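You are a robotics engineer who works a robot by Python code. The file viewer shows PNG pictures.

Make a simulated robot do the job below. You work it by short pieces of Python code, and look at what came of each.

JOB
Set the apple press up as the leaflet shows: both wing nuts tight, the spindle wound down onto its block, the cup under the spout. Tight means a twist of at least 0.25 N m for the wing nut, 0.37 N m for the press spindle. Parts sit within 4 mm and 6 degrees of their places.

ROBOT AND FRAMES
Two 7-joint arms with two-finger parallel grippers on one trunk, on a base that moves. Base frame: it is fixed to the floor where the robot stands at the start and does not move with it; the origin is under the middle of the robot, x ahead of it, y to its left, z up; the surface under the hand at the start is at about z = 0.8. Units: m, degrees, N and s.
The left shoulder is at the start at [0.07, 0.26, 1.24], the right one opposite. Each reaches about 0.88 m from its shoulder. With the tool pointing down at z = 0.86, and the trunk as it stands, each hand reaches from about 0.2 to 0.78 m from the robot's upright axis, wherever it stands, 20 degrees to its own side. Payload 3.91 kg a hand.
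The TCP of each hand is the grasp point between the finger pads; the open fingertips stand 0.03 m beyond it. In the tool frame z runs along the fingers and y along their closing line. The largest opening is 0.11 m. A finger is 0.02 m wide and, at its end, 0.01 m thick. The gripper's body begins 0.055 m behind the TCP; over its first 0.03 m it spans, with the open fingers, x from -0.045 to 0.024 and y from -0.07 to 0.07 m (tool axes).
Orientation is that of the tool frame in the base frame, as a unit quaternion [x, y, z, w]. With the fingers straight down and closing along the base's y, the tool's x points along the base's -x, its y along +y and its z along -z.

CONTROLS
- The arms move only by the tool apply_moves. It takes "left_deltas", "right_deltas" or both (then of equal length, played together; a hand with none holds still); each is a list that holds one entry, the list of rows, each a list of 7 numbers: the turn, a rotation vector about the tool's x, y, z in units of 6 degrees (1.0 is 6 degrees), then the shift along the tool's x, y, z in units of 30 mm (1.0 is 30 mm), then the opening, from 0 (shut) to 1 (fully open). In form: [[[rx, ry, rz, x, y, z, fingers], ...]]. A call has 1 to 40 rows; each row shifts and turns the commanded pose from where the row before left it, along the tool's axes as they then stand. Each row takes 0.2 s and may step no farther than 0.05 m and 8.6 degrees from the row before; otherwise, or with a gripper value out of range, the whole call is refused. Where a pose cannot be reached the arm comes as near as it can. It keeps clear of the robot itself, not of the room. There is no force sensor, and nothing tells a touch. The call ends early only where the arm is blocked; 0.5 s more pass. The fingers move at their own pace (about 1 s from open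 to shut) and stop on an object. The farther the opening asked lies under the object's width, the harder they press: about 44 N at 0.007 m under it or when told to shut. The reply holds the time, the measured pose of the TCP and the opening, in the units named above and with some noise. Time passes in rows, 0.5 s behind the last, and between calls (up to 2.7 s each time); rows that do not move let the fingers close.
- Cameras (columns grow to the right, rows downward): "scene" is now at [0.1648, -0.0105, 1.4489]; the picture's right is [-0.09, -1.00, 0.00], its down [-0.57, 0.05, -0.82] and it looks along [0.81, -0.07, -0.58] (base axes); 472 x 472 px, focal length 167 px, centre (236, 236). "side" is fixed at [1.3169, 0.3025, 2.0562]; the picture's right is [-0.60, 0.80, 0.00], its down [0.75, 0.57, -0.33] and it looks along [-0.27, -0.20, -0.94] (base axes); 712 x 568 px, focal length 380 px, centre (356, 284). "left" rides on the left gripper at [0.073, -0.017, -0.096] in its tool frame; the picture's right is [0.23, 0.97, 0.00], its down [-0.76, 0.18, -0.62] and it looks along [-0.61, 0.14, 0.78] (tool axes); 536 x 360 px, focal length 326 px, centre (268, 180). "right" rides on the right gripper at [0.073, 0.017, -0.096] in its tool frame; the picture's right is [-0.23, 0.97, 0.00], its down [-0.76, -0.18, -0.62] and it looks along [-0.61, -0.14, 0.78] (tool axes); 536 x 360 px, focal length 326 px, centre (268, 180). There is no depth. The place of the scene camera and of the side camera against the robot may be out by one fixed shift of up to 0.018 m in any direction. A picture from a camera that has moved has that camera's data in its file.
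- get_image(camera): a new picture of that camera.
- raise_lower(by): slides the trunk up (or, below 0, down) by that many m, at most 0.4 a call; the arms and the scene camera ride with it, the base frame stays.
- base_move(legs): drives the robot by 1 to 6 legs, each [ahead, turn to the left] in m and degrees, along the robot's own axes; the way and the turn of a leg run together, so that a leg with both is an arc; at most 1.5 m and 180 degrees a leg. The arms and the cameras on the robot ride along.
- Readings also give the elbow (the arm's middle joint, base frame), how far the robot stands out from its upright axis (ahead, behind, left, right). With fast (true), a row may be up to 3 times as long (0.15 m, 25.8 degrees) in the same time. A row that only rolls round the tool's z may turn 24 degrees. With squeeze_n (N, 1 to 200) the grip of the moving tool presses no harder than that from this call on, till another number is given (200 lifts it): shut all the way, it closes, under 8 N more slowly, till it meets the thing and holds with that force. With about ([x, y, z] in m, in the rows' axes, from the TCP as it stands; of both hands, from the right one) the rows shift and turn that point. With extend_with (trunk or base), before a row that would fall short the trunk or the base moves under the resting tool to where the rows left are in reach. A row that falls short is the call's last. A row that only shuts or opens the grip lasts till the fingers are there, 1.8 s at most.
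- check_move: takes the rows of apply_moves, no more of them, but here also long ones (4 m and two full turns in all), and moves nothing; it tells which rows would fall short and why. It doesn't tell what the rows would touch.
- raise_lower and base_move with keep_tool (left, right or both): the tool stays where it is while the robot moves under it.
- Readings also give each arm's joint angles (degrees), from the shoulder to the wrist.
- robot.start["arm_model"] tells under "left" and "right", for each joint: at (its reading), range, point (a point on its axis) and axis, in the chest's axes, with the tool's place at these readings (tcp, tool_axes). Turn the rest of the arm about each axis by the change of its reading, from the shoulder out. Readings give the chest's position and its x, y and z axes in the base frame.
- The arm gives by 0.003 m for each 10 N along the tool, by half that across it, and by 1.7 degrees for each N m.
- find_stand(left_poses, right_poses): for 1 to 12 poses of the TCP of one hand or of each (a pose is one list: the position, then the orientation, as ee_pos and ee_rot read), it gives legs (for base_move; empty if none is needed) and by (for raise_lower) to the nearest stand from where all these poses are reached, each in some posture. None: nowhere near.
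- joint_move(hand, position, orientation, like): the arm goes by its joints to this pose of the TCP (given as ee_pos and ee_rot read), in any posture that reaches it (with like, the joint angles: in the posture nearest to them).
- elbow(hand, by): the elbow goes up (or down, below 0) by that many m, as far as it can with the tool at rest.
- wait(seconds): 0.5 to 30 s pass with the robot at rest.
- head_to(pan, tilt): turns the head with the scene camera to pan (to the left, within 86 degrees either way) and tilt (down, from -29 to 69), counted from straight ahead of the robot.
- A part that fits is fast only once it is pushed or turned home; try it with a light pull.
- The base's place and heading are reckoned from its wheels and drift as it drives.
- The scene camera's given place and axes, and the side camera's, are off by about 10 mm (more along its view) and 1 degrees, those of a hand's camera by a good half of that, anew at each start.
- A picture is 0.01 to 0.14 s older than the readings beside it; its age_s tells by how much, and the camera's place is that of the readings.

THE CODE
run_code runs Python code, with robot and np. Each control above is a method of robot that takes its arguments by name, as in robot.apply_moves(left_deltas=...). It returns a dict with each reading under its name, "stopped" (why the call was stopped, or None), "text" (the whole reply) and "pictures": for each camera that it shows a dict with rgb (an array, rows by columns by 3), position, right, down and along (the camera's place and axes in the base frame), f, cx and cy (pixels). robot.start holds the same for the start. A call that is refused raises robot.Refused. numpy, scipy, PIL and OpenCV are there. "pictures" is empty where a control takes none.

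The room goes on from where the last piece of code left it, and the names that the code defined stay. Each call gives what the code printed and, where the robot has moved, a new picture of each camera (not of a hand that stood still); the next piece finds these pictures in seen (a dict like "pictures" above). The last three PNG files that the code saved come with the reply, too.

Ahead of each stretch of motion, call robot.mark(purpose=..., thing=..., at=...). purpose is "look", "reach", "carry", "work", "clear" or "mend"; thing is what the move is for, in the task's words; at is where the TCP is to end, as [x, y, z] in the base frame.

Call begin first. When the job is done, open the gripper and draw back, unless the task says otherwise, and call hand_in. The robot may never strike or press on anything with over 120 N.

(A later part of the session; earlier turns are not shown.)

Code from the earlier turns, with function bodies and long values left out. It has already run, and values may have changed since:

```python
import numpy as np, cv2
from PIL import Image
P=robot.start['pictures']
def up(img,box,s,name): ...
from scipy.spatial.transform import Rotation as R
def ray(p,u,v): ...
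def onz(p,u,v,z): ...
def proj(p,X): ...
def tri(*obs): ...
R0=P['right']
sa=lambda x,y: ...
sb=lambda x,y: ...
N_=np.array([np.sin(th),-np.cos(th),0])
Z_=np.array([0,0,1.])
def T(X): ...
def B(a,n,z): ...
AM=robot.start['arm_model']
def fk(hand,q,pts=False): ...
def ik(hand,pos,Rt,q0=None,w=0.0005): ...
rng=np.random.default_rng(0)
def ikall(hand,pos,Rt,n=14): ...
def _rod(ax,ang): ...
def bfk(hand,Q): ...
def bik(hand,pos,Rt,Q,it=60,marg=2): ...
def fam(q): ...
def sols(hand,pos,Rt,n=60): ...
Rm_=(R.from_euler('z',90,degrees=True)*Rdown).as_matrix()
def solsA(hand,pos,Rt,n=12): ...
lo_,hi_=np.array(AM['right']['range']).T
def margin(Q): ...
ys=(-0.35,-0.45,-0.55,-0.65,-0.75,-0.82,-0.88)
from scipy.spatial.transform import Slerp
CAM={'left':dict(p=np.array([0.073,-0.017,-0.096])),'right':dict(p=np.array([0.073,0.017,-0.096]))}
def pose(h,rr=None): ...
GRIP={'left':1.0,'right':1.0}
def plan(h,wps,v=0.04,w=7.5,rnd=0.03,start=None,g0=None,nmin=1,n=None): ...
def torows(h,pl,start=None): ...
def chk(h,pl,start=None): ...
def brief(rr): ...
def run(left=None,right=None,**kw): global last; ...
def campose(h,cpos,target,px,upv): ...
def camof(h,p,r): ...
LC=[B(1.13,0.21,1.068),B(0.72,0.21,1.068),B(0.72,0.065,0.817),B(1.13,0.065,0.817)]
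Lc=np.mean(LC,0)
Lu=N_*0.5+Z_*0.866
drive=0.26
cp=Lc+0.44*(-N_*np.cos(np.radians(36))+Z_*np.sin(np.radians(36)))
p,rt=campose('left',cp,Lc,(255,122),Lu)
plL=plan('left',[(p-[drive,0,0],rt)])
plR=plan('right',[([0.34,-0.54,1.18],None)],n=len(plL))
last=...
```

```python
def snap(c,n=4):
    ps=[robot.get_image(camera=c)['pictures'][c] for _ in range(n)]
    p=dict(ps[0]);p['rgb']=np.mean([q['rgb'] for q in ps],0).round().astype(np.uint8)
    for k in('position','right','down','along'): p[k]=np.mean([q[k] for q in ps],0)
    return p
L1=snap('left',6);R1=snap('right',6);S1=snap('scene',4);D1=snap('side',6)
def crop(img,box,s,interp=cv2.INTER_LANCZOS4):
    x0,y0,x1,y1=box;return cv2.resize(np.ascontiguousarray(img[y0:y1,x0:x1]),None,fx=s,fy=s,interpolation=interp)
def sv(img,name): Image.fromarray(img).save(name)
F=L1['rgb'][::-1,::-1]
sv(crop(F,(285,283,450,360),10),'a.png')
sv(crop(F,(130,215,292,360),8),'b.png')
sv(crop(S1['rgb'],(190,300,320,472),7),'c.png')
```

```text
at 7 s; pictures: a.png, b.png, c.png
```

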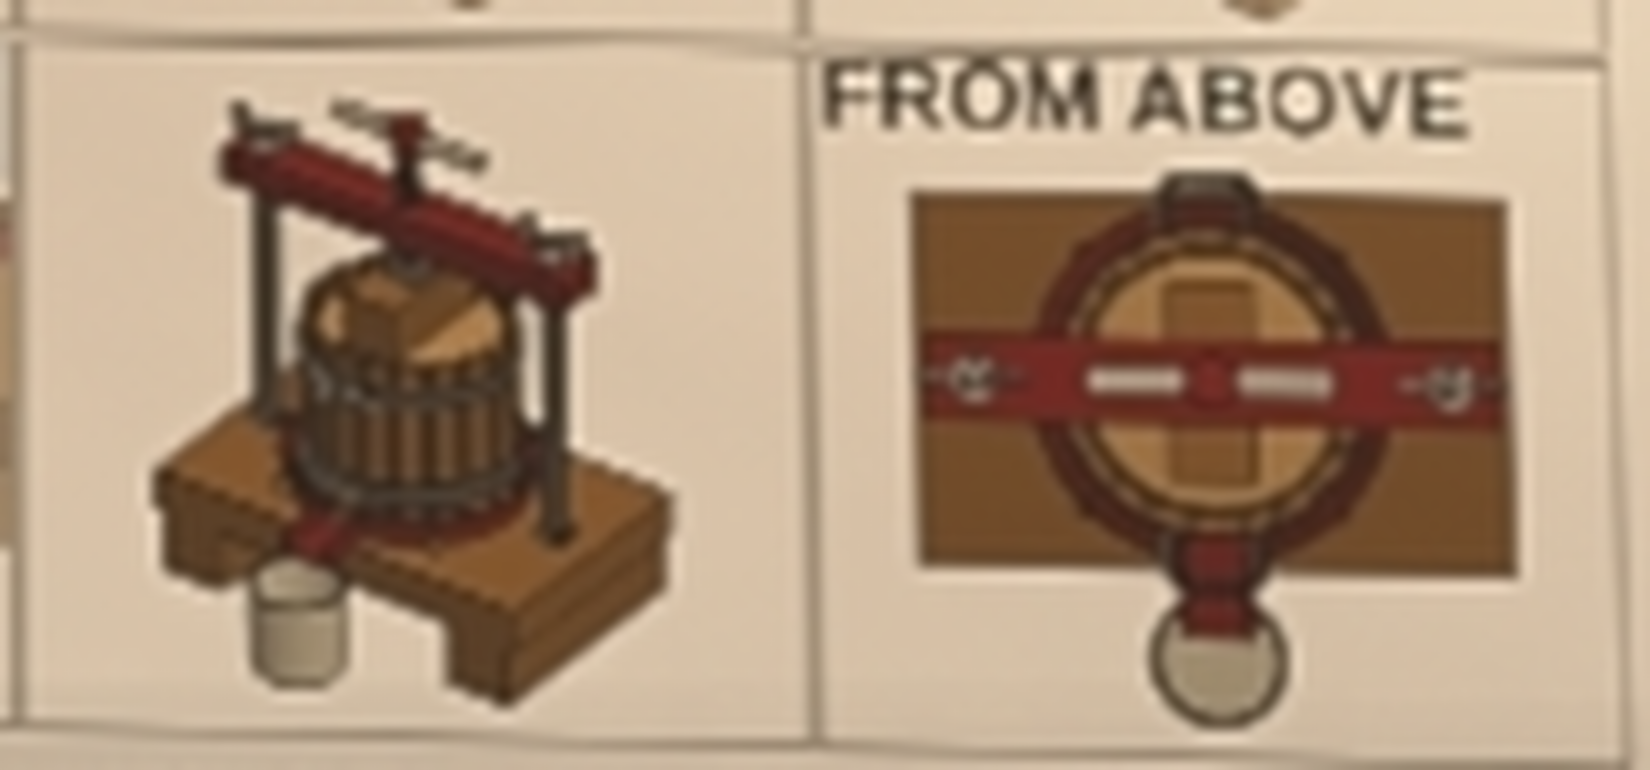

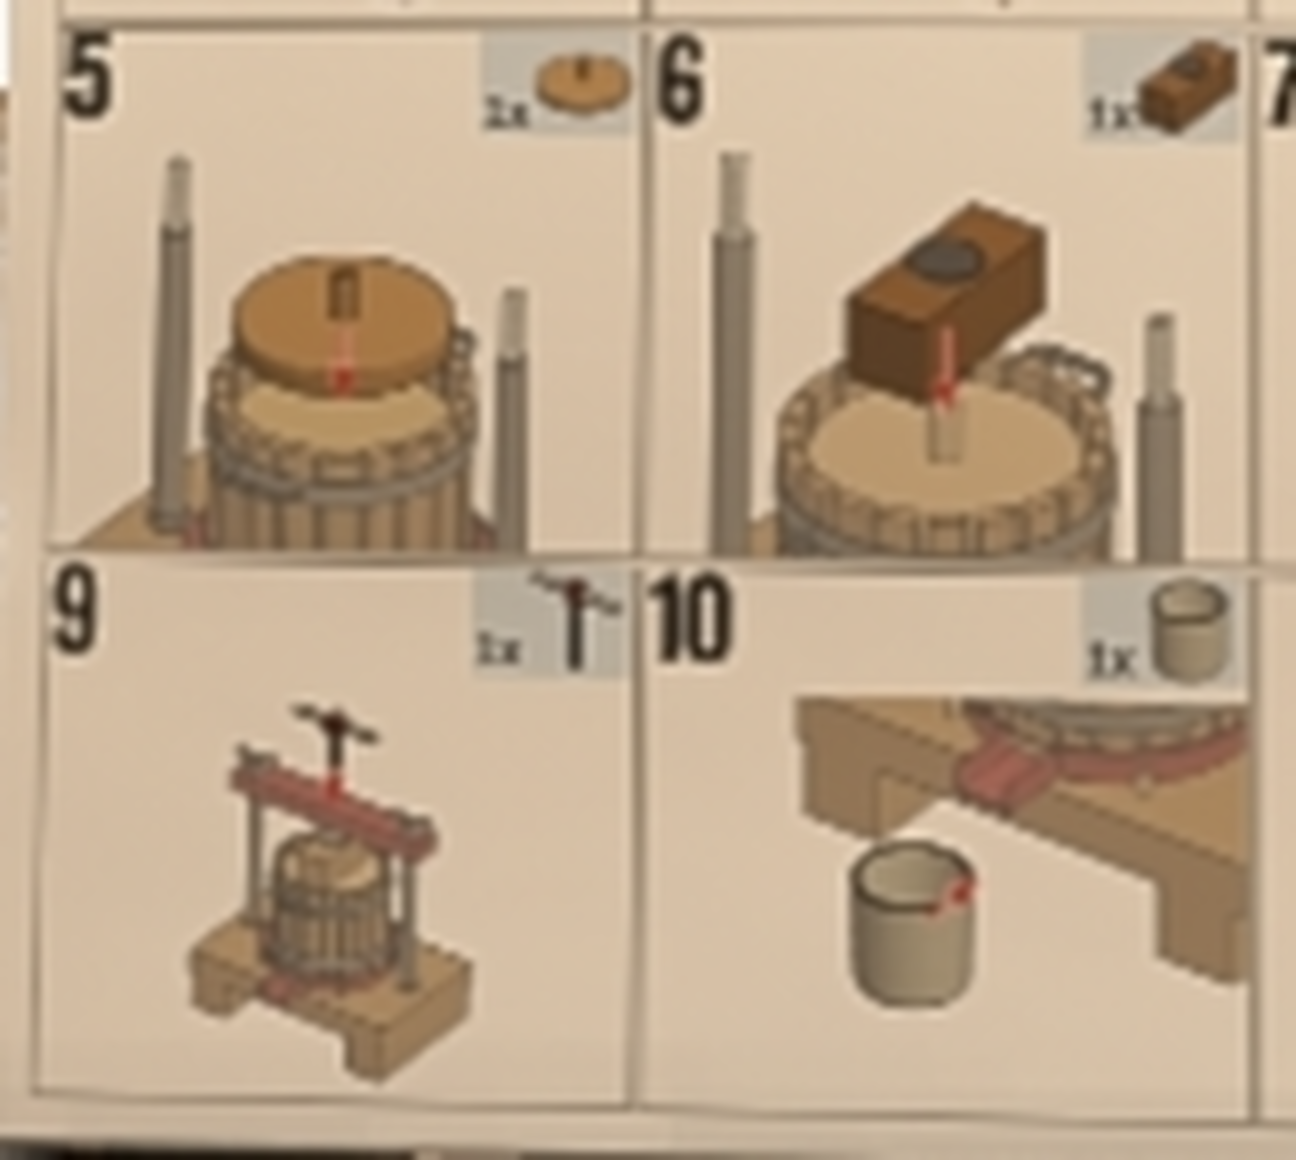

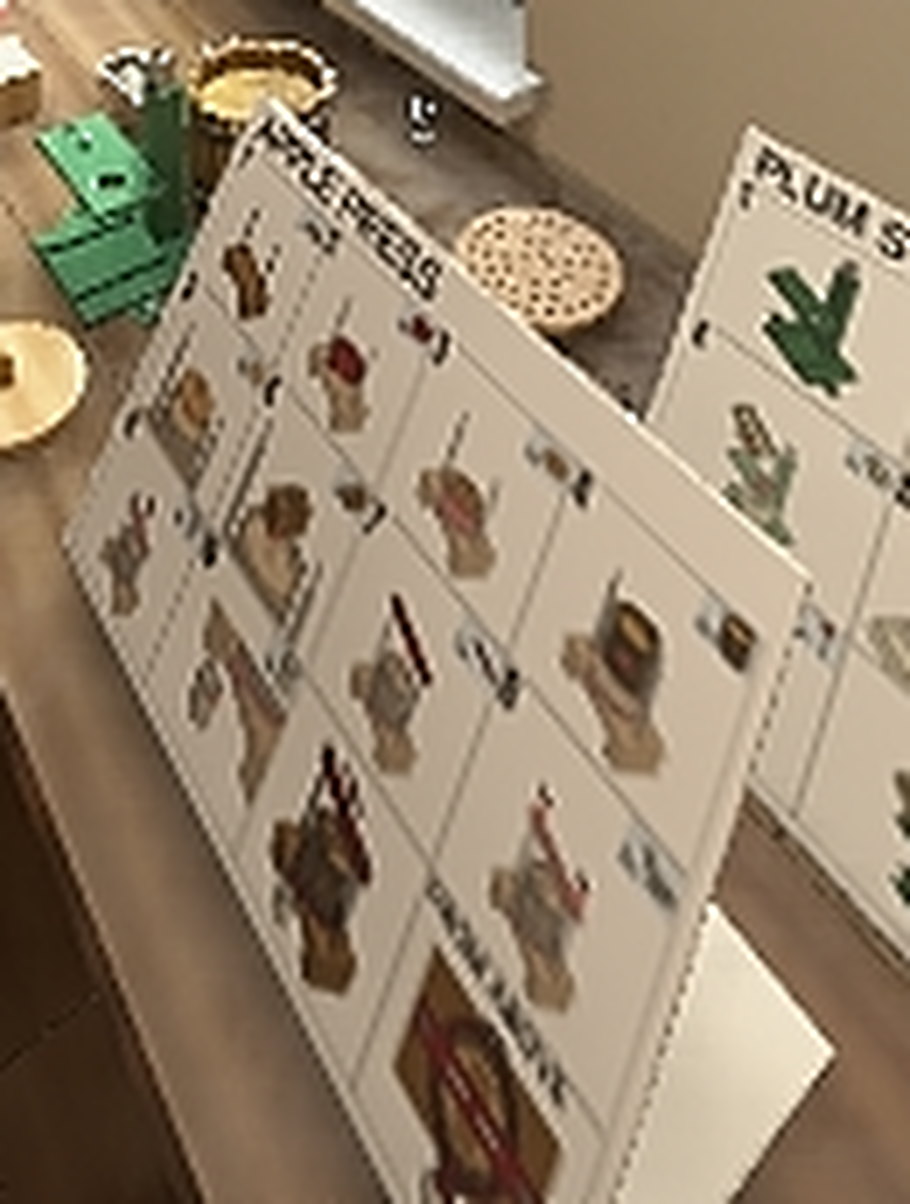

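```python
sv(crop(D1['rgb'],(250,320,500,520),6),'a.png')
sv(crop(F,(0,150,135,360),6),'b.png')
sv(crop(F,(205,148,445,222),7),'c.png')
```

```text
at 7 s; pictures: a.png, b.png, c.png
```

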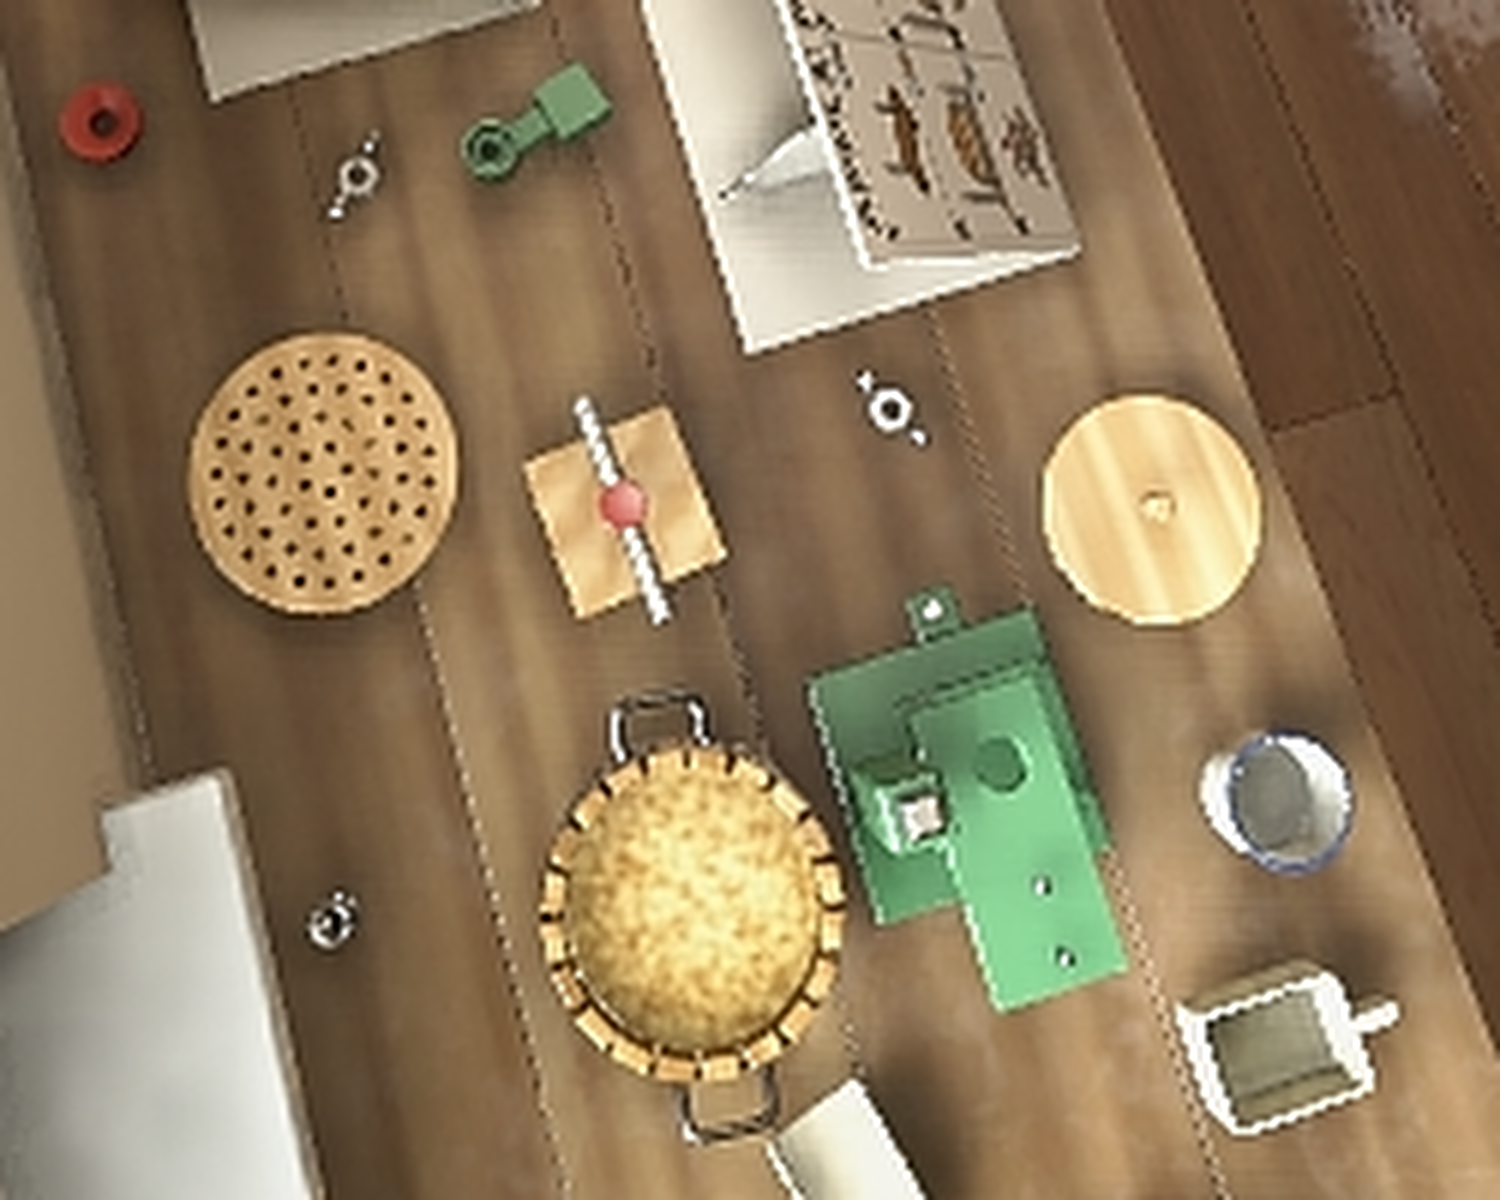

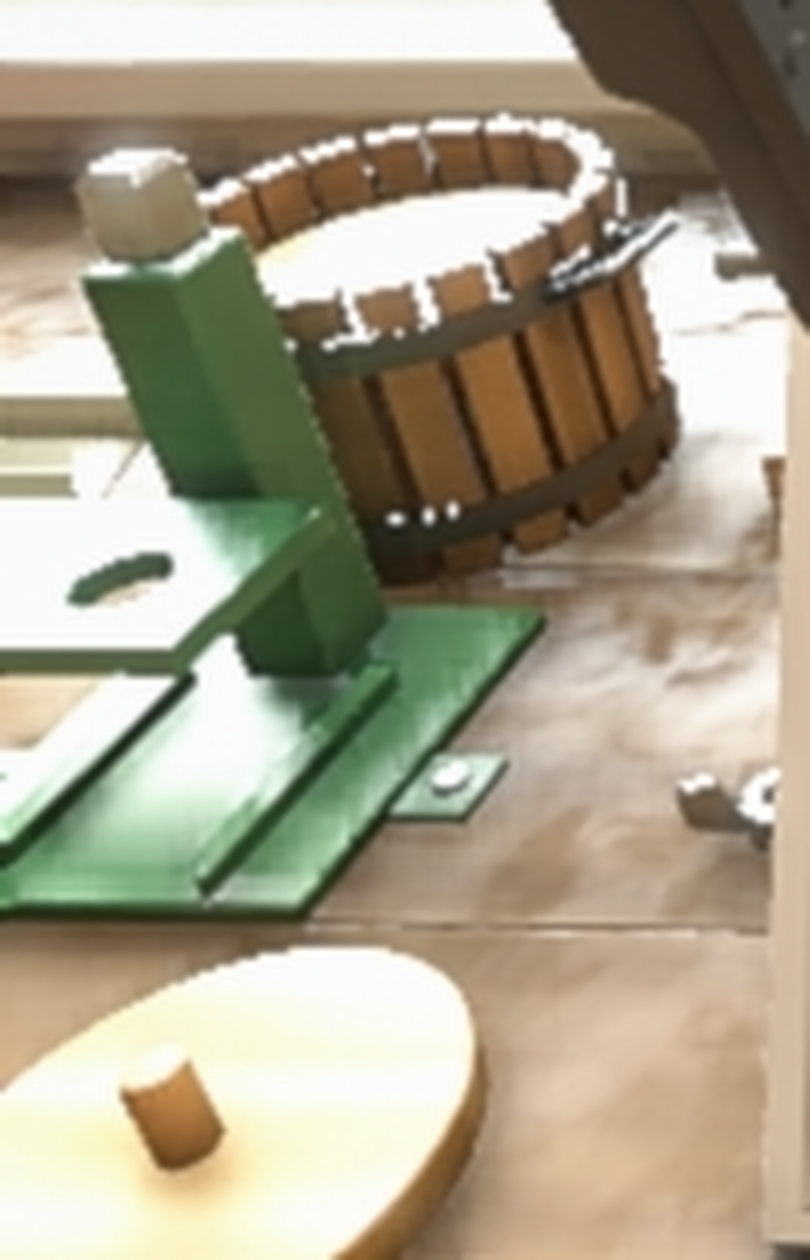

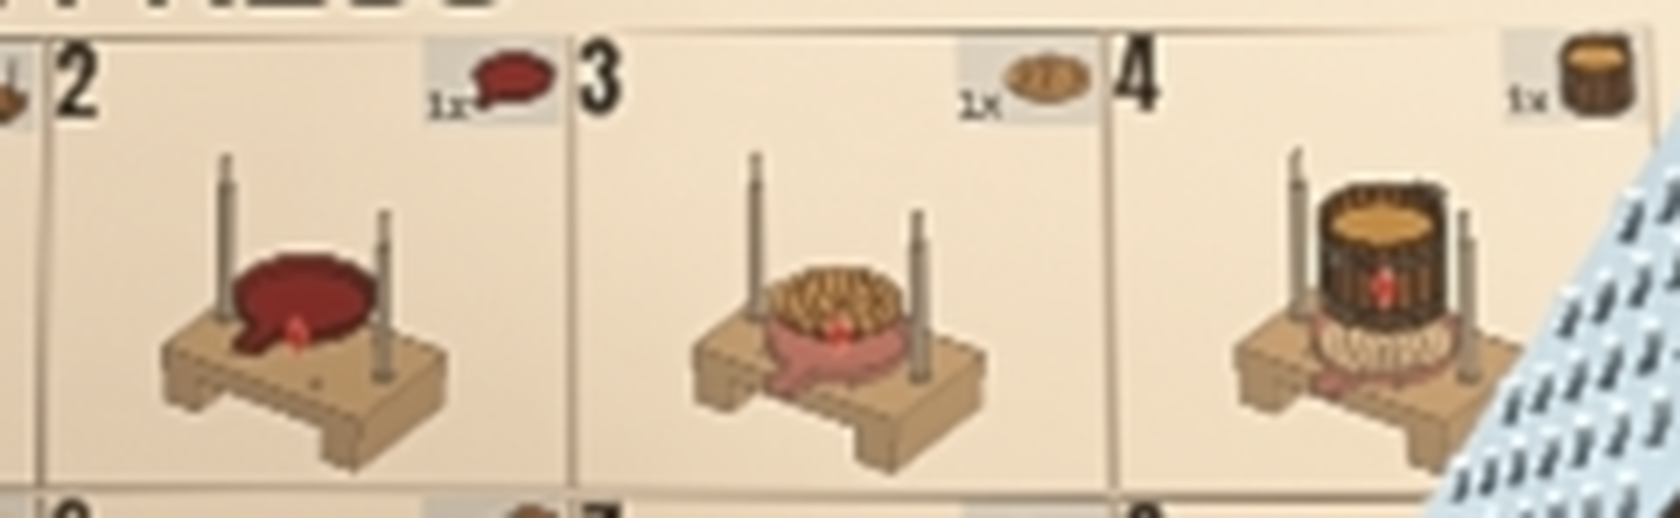

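```python
for n,uv in dict(cab1=(620,268),cab2=(712,425),chair=(352,42),wallfoot=(207,18),wf2=(300,2)).items(): print(n,T(onz(D1,*uv,0)))
sd=lambda x,y:(D1,250+x/6,320+y/6)
sc=lambda x,y:(S1,190+x/7,300+y/7)
lb=lambda x,y:(L1,536-(x/6),360-(150+y/6))
for n,o in dict(perf=(sd(325,472),sc(540,265)),basket=(sd(692,912),sc(260,75),lb(385,215)),peg=(sd(1157,507),lb(155,1065)),post=(sd(922,820),lb(140,160)),bolt=(sd(931,609),lb(450,775)),nut=(sd(330,925),sc(420,125))).items():
    X,e=tri(*o);print(n,T(X),e)
sv(crop(S1['rgb'],(240,315,295,360),18),'a.png')
sv(crop(R1['rgb'],(220,0,536,240),4),'b.png')
sv(crop(D1['rgb'],(220,70,400,250),6),'c.png')
```

```text
cab1 [ 0.8773 -1.3612  0.    ]
cab2 [ 1.7748 -1.3742  0.    ]
chair [-1.29   -0.3752  0.    ]
wallfoot [-1.844  0.61   0.   ]
wf2 [-1.8113 -0.1088  0.    ]
perf [1.1299 0.4784 0.8334] [0.0051, 0.0051]
basket [1.3703 0.3558 0.9169] [0.0069, 0.0131, 0.0103]
peg [1.2672 0.0775 0.8369] [0.0034, 0.0034]
post [1.3529 0.2531 0.9758] [0.001, 0.001]
bolt [1.2816 0.2009 0.8057] [0.0028, 0.0028]
nut [1.3349 0.5241 0.8392] [0.0074, 0.0074]
at 7 s; pictures: a.png, b.png, c.png
```

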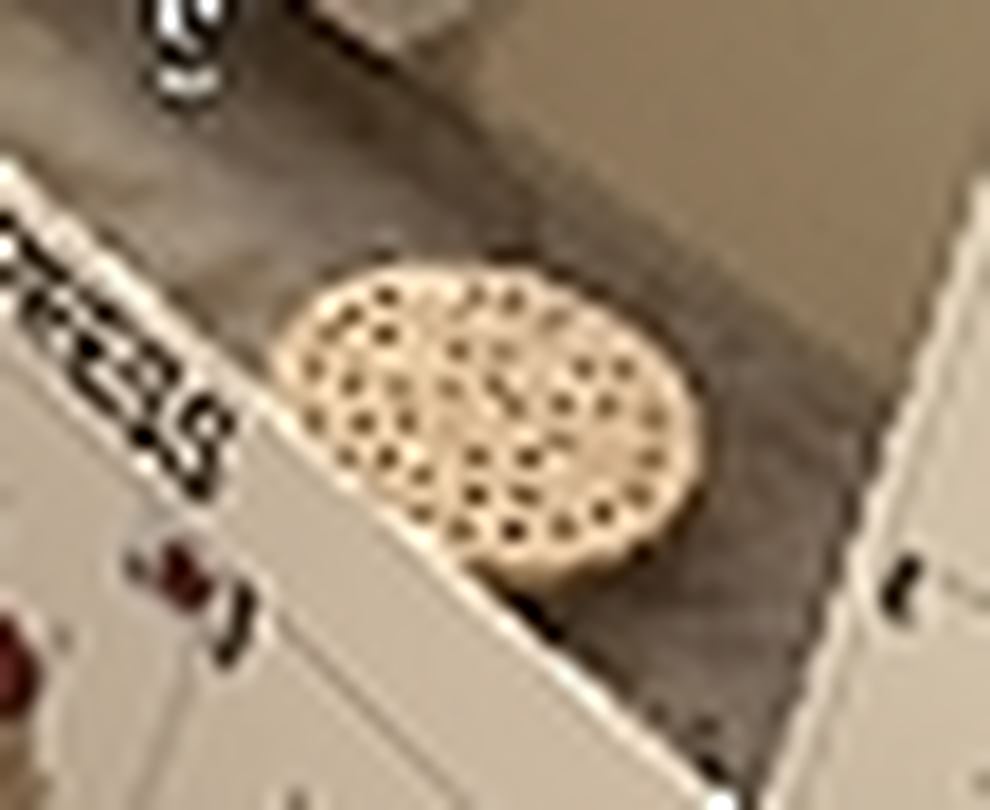

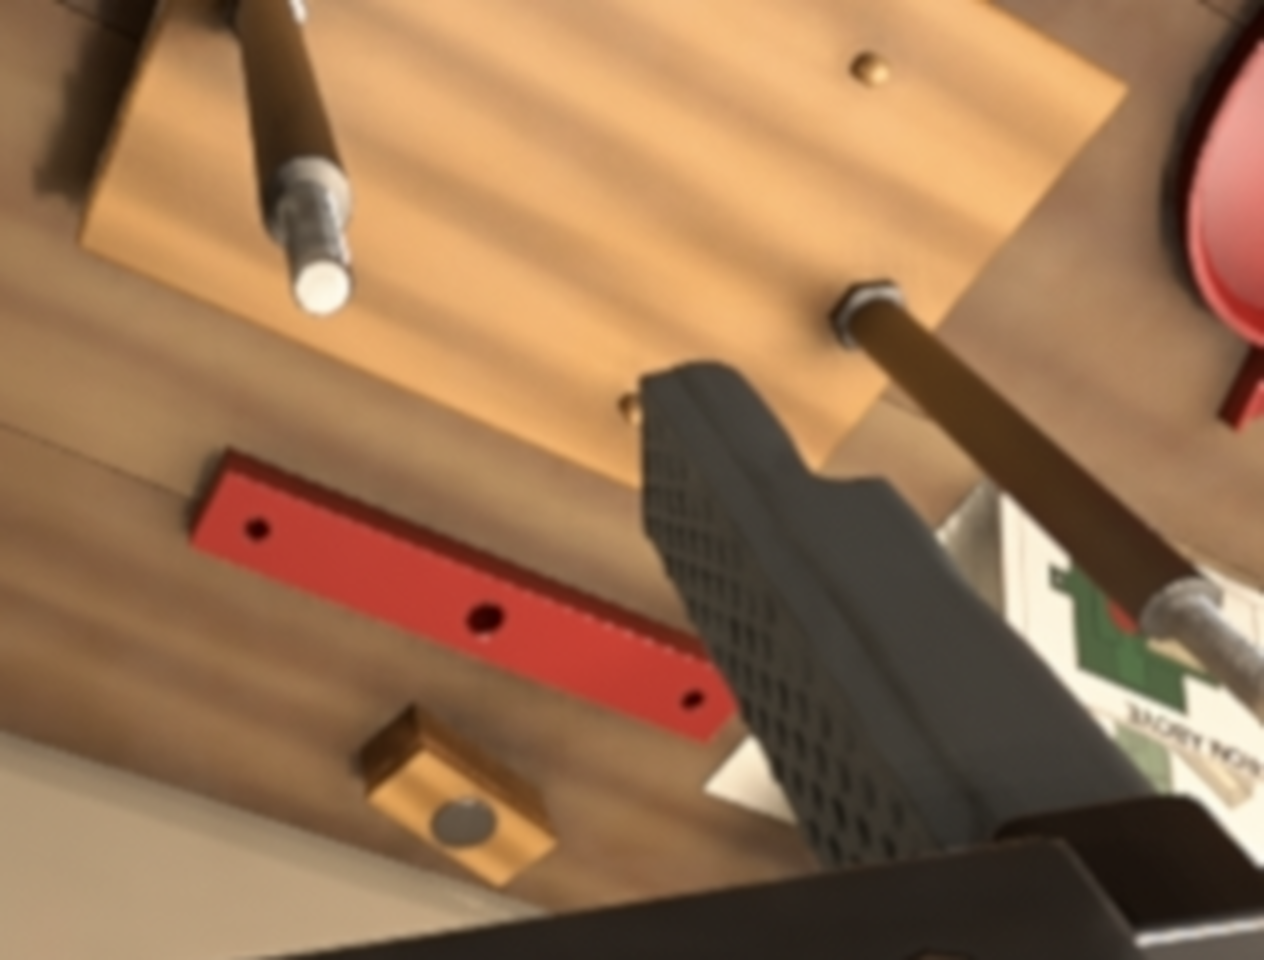

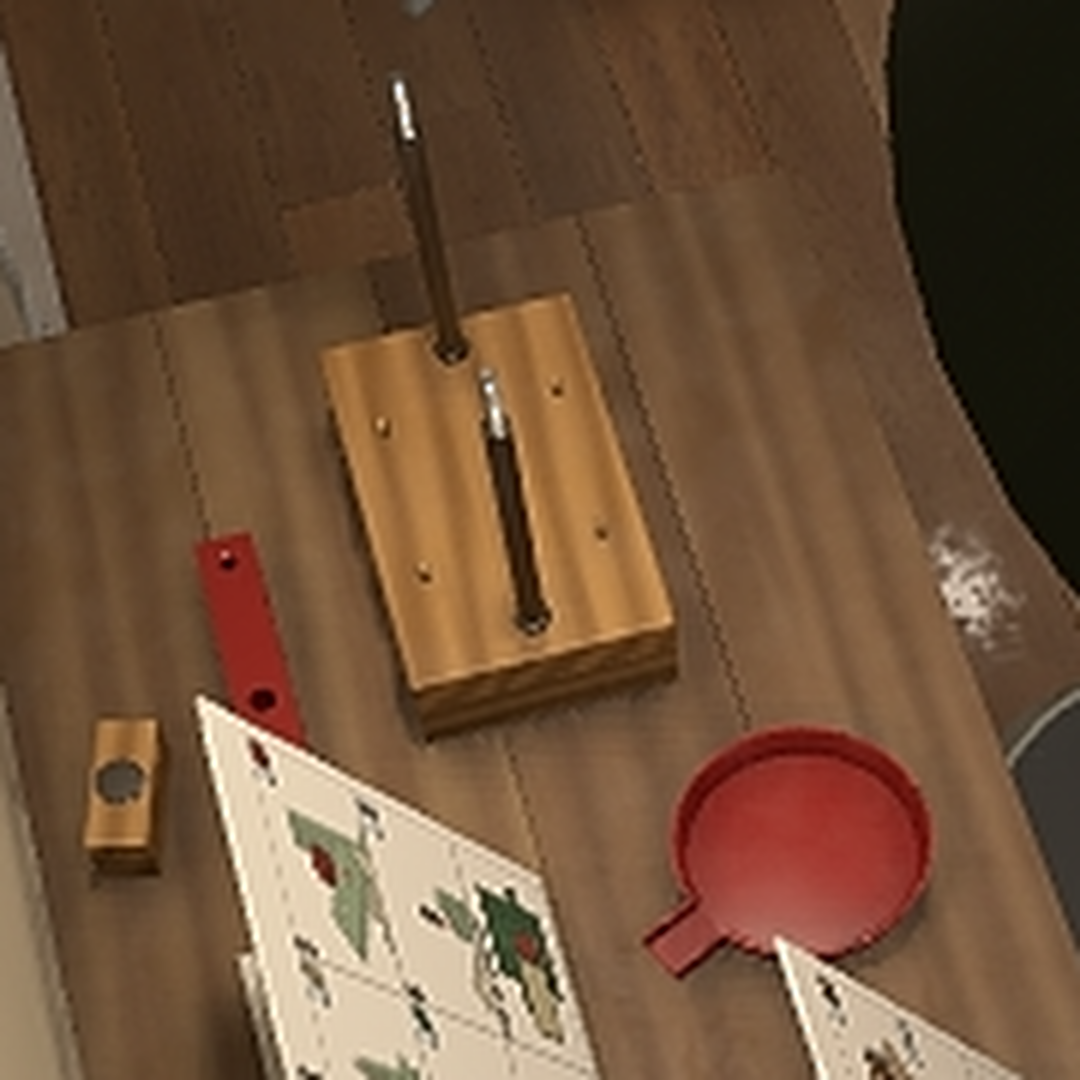

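```python
sv(crop(R0['rgb'],(180,50,440,250),5),'a.png')
sv(crop(F,(360,283,450,360),16,cv2.INTER_CUBIC),'b.png')
rb=lambda x,y:(R1,220+x/4,y/4)
dc=lambda x,y:(D1,220+x/6,70+y/6)
for n,o in dict(c_backnear=(rb(80,243),dc(321,352),(R0,202,187)),c_frontfar=(rb(1129,90),dc(676,620)),c_frontnear=((R0,245,85),dc(571,292)),
   rodtop1=(rb(322,287),dc(399,80)),pinff=(rb(870,68),dc(602,532),(R0,367,162)),pinbf=(rb(632,407),dc(424,574),(R0,325,218)),
   hole1=(rb(258,528),dc(227,560)),hole2=(rb(485,618),dc(263,698)),disc=(rb(464,822),dc(119,782))).items():
    X,e=tri(*o);print(n,T(X),e)
```

```text
c_backnear [0.1154 0.3468 0.8554] [0.0014, 0.0033, 0.0025]
c_frontfar [0.3823 0.1824 0.863 ] [0.0011, 0.0011]
c_frontnear [0.1165 0.177  0.8571] [0.0049, 0.0049]
rodtop1 [0.1426 0.2648 1.0735] [0.0007, 0.0007]
pinff [0.308  0.2078 0.8637] [0.0014, 0.0031, 0.0019]
pinbf [0.3073 0.3225 0.8643] [0.0013, 0.0025, 0.0016]
hole1 [0.2234 0.4412 0.816 ] [0.0029, 0.0029]
hole2 [0.3309 0.4418 0.8154] [0.0017, 0.0017]
disc [0.375  0.5382 0.8287] [0.0021, 0.0021]
at 7 s; pictures: a.png, b.png
```

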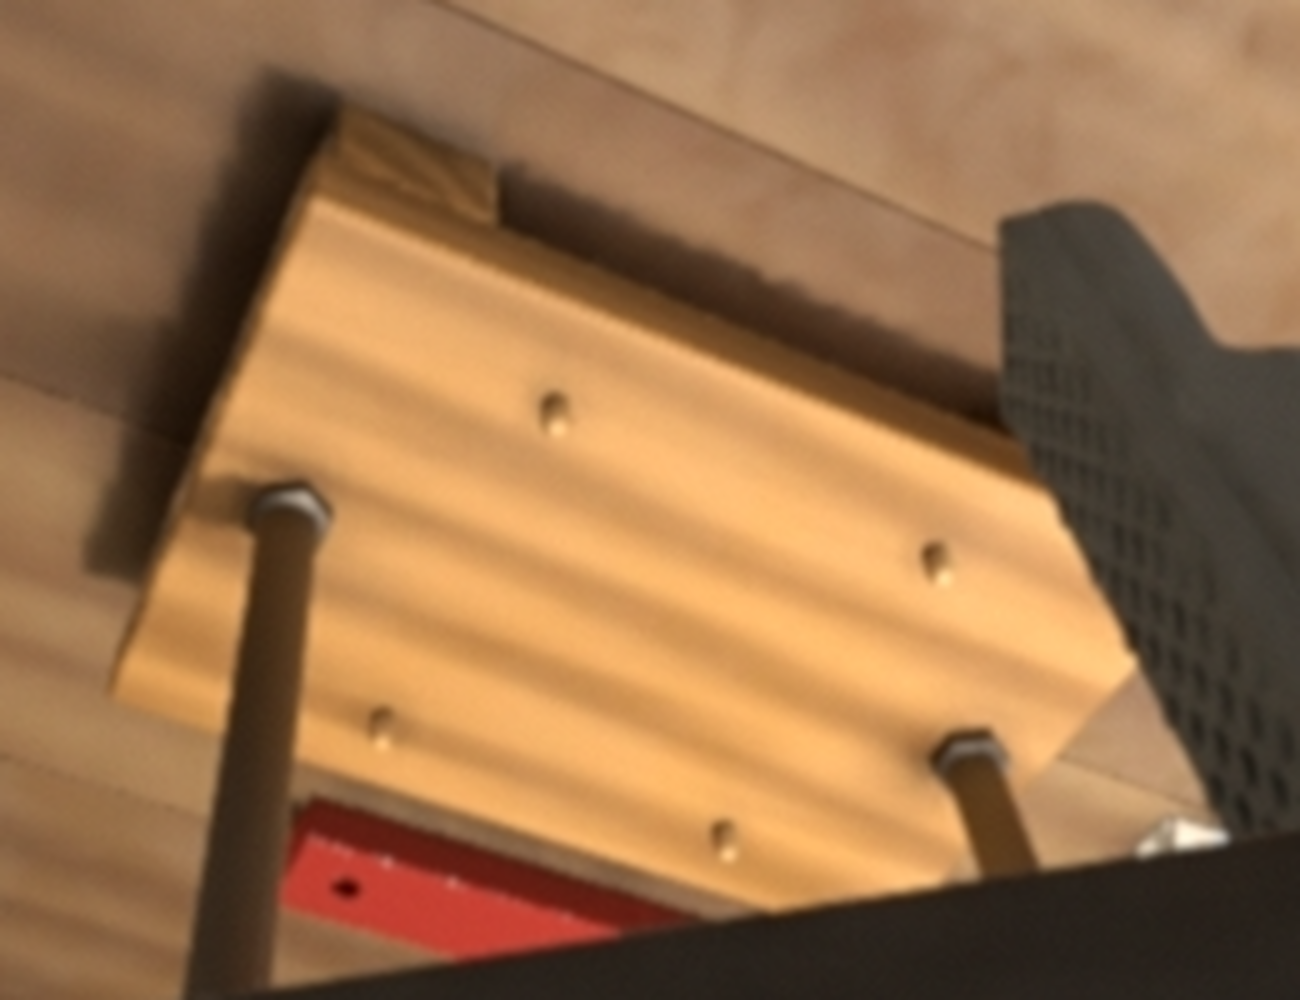

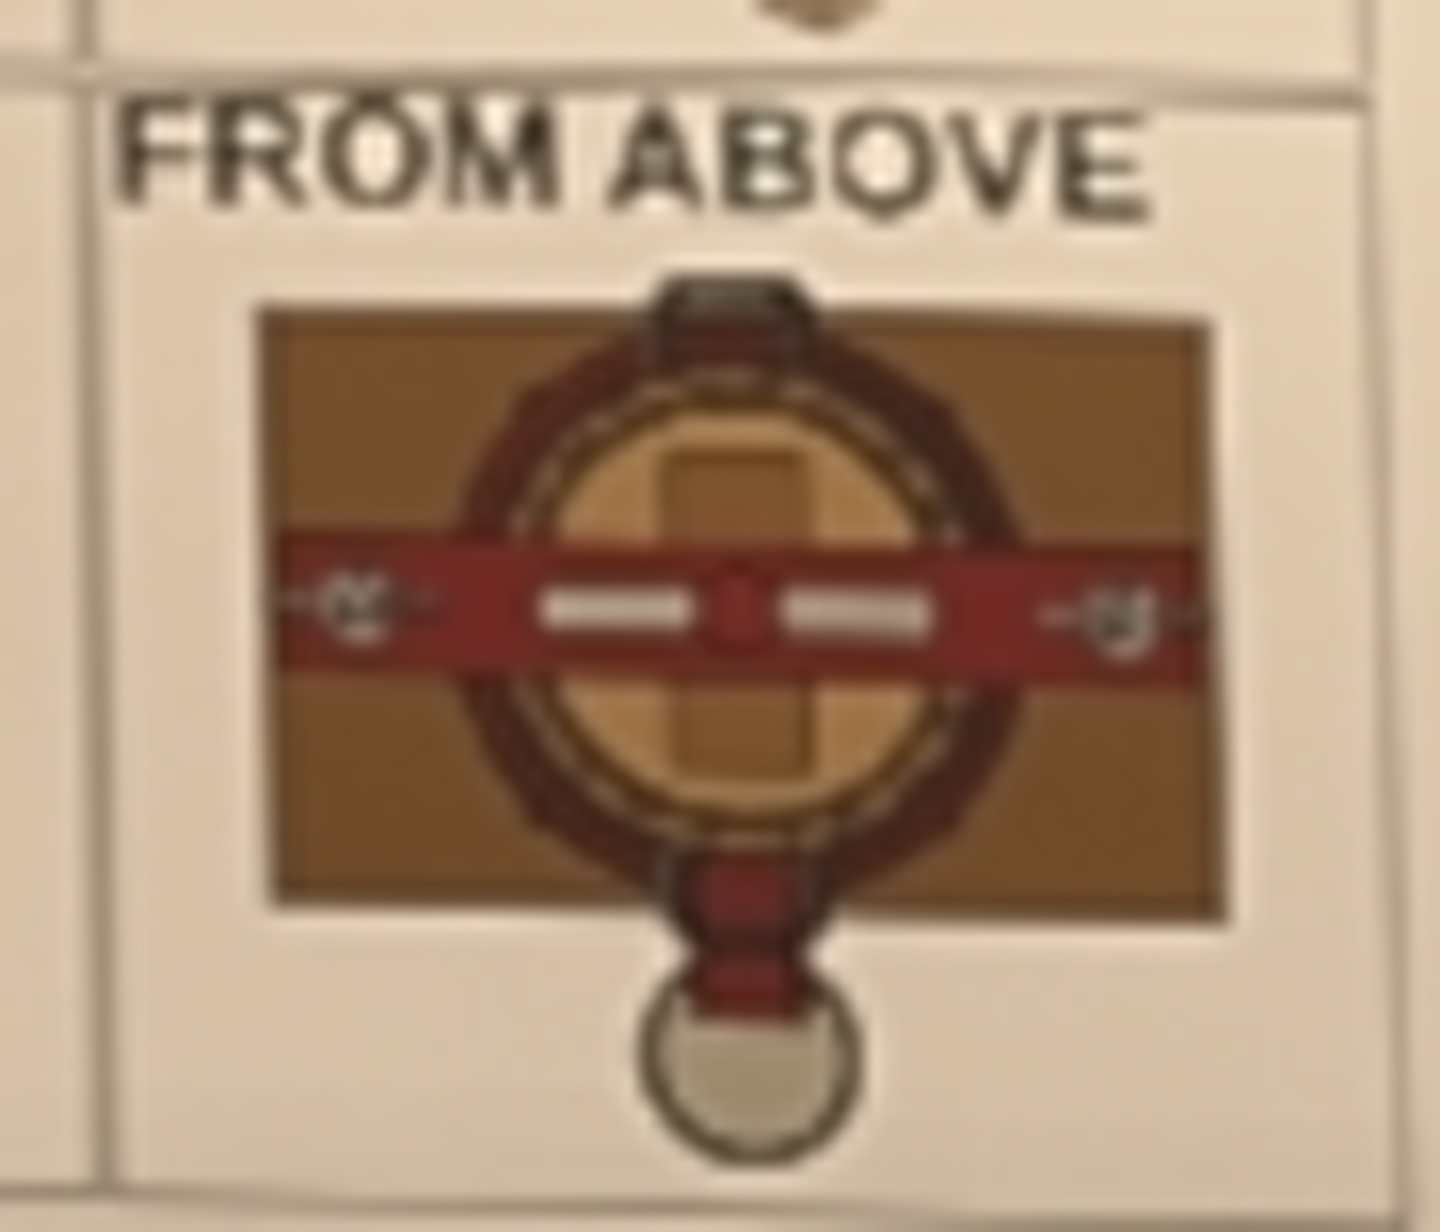

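```python
robot.mark(purpose='reach',thing='juice tray',at=list(B(0.52,0.225,0.84)))
last=robot.base_move(legs=[[0,35],[-0.25,18.2]]);brief(last)
last=robot.head_to(pan=-62,tilt=42)
def base(): 
    x,y,h=last['robot x, y, heading'];return T([x,y,0])[:2],h-53.6
print(base(),last['stands out'])
R2=snap('right');S2=snap('scene');D2=snap('side')
sv(crop(R2['rgb'],(0,0,536,360),3),'a.png')
sv(crop(S2['rgb'],(100,130,400,330),5),'b.png')
```

```text
t 10.7 stopped None base [0.0818, -0.1728, 52.7] chest 1.2404
  left T [ 0.6327 -0.6908  1.1464] [-0.041, 0.974, 0.068, 0.21] open 0.1099 q [-34.0, 129.7, 37.9, 119.3, -46.9, 13.1, 108.2]
  right T [0.4395 0.179  1.1818] [-0.441, 0.897, -0.001, 0.0] open 0.1099 q [2.2, 130.1, -3.1, 116.0, -69.5, 35.2, 120.7]
(array([ 0.11 , -0.367]), -0.8999999999999986) [0.578, 0.284, 0.622, 0.631]
at 13 s; pictures: scene, right, left, side, a.png, b.png
```

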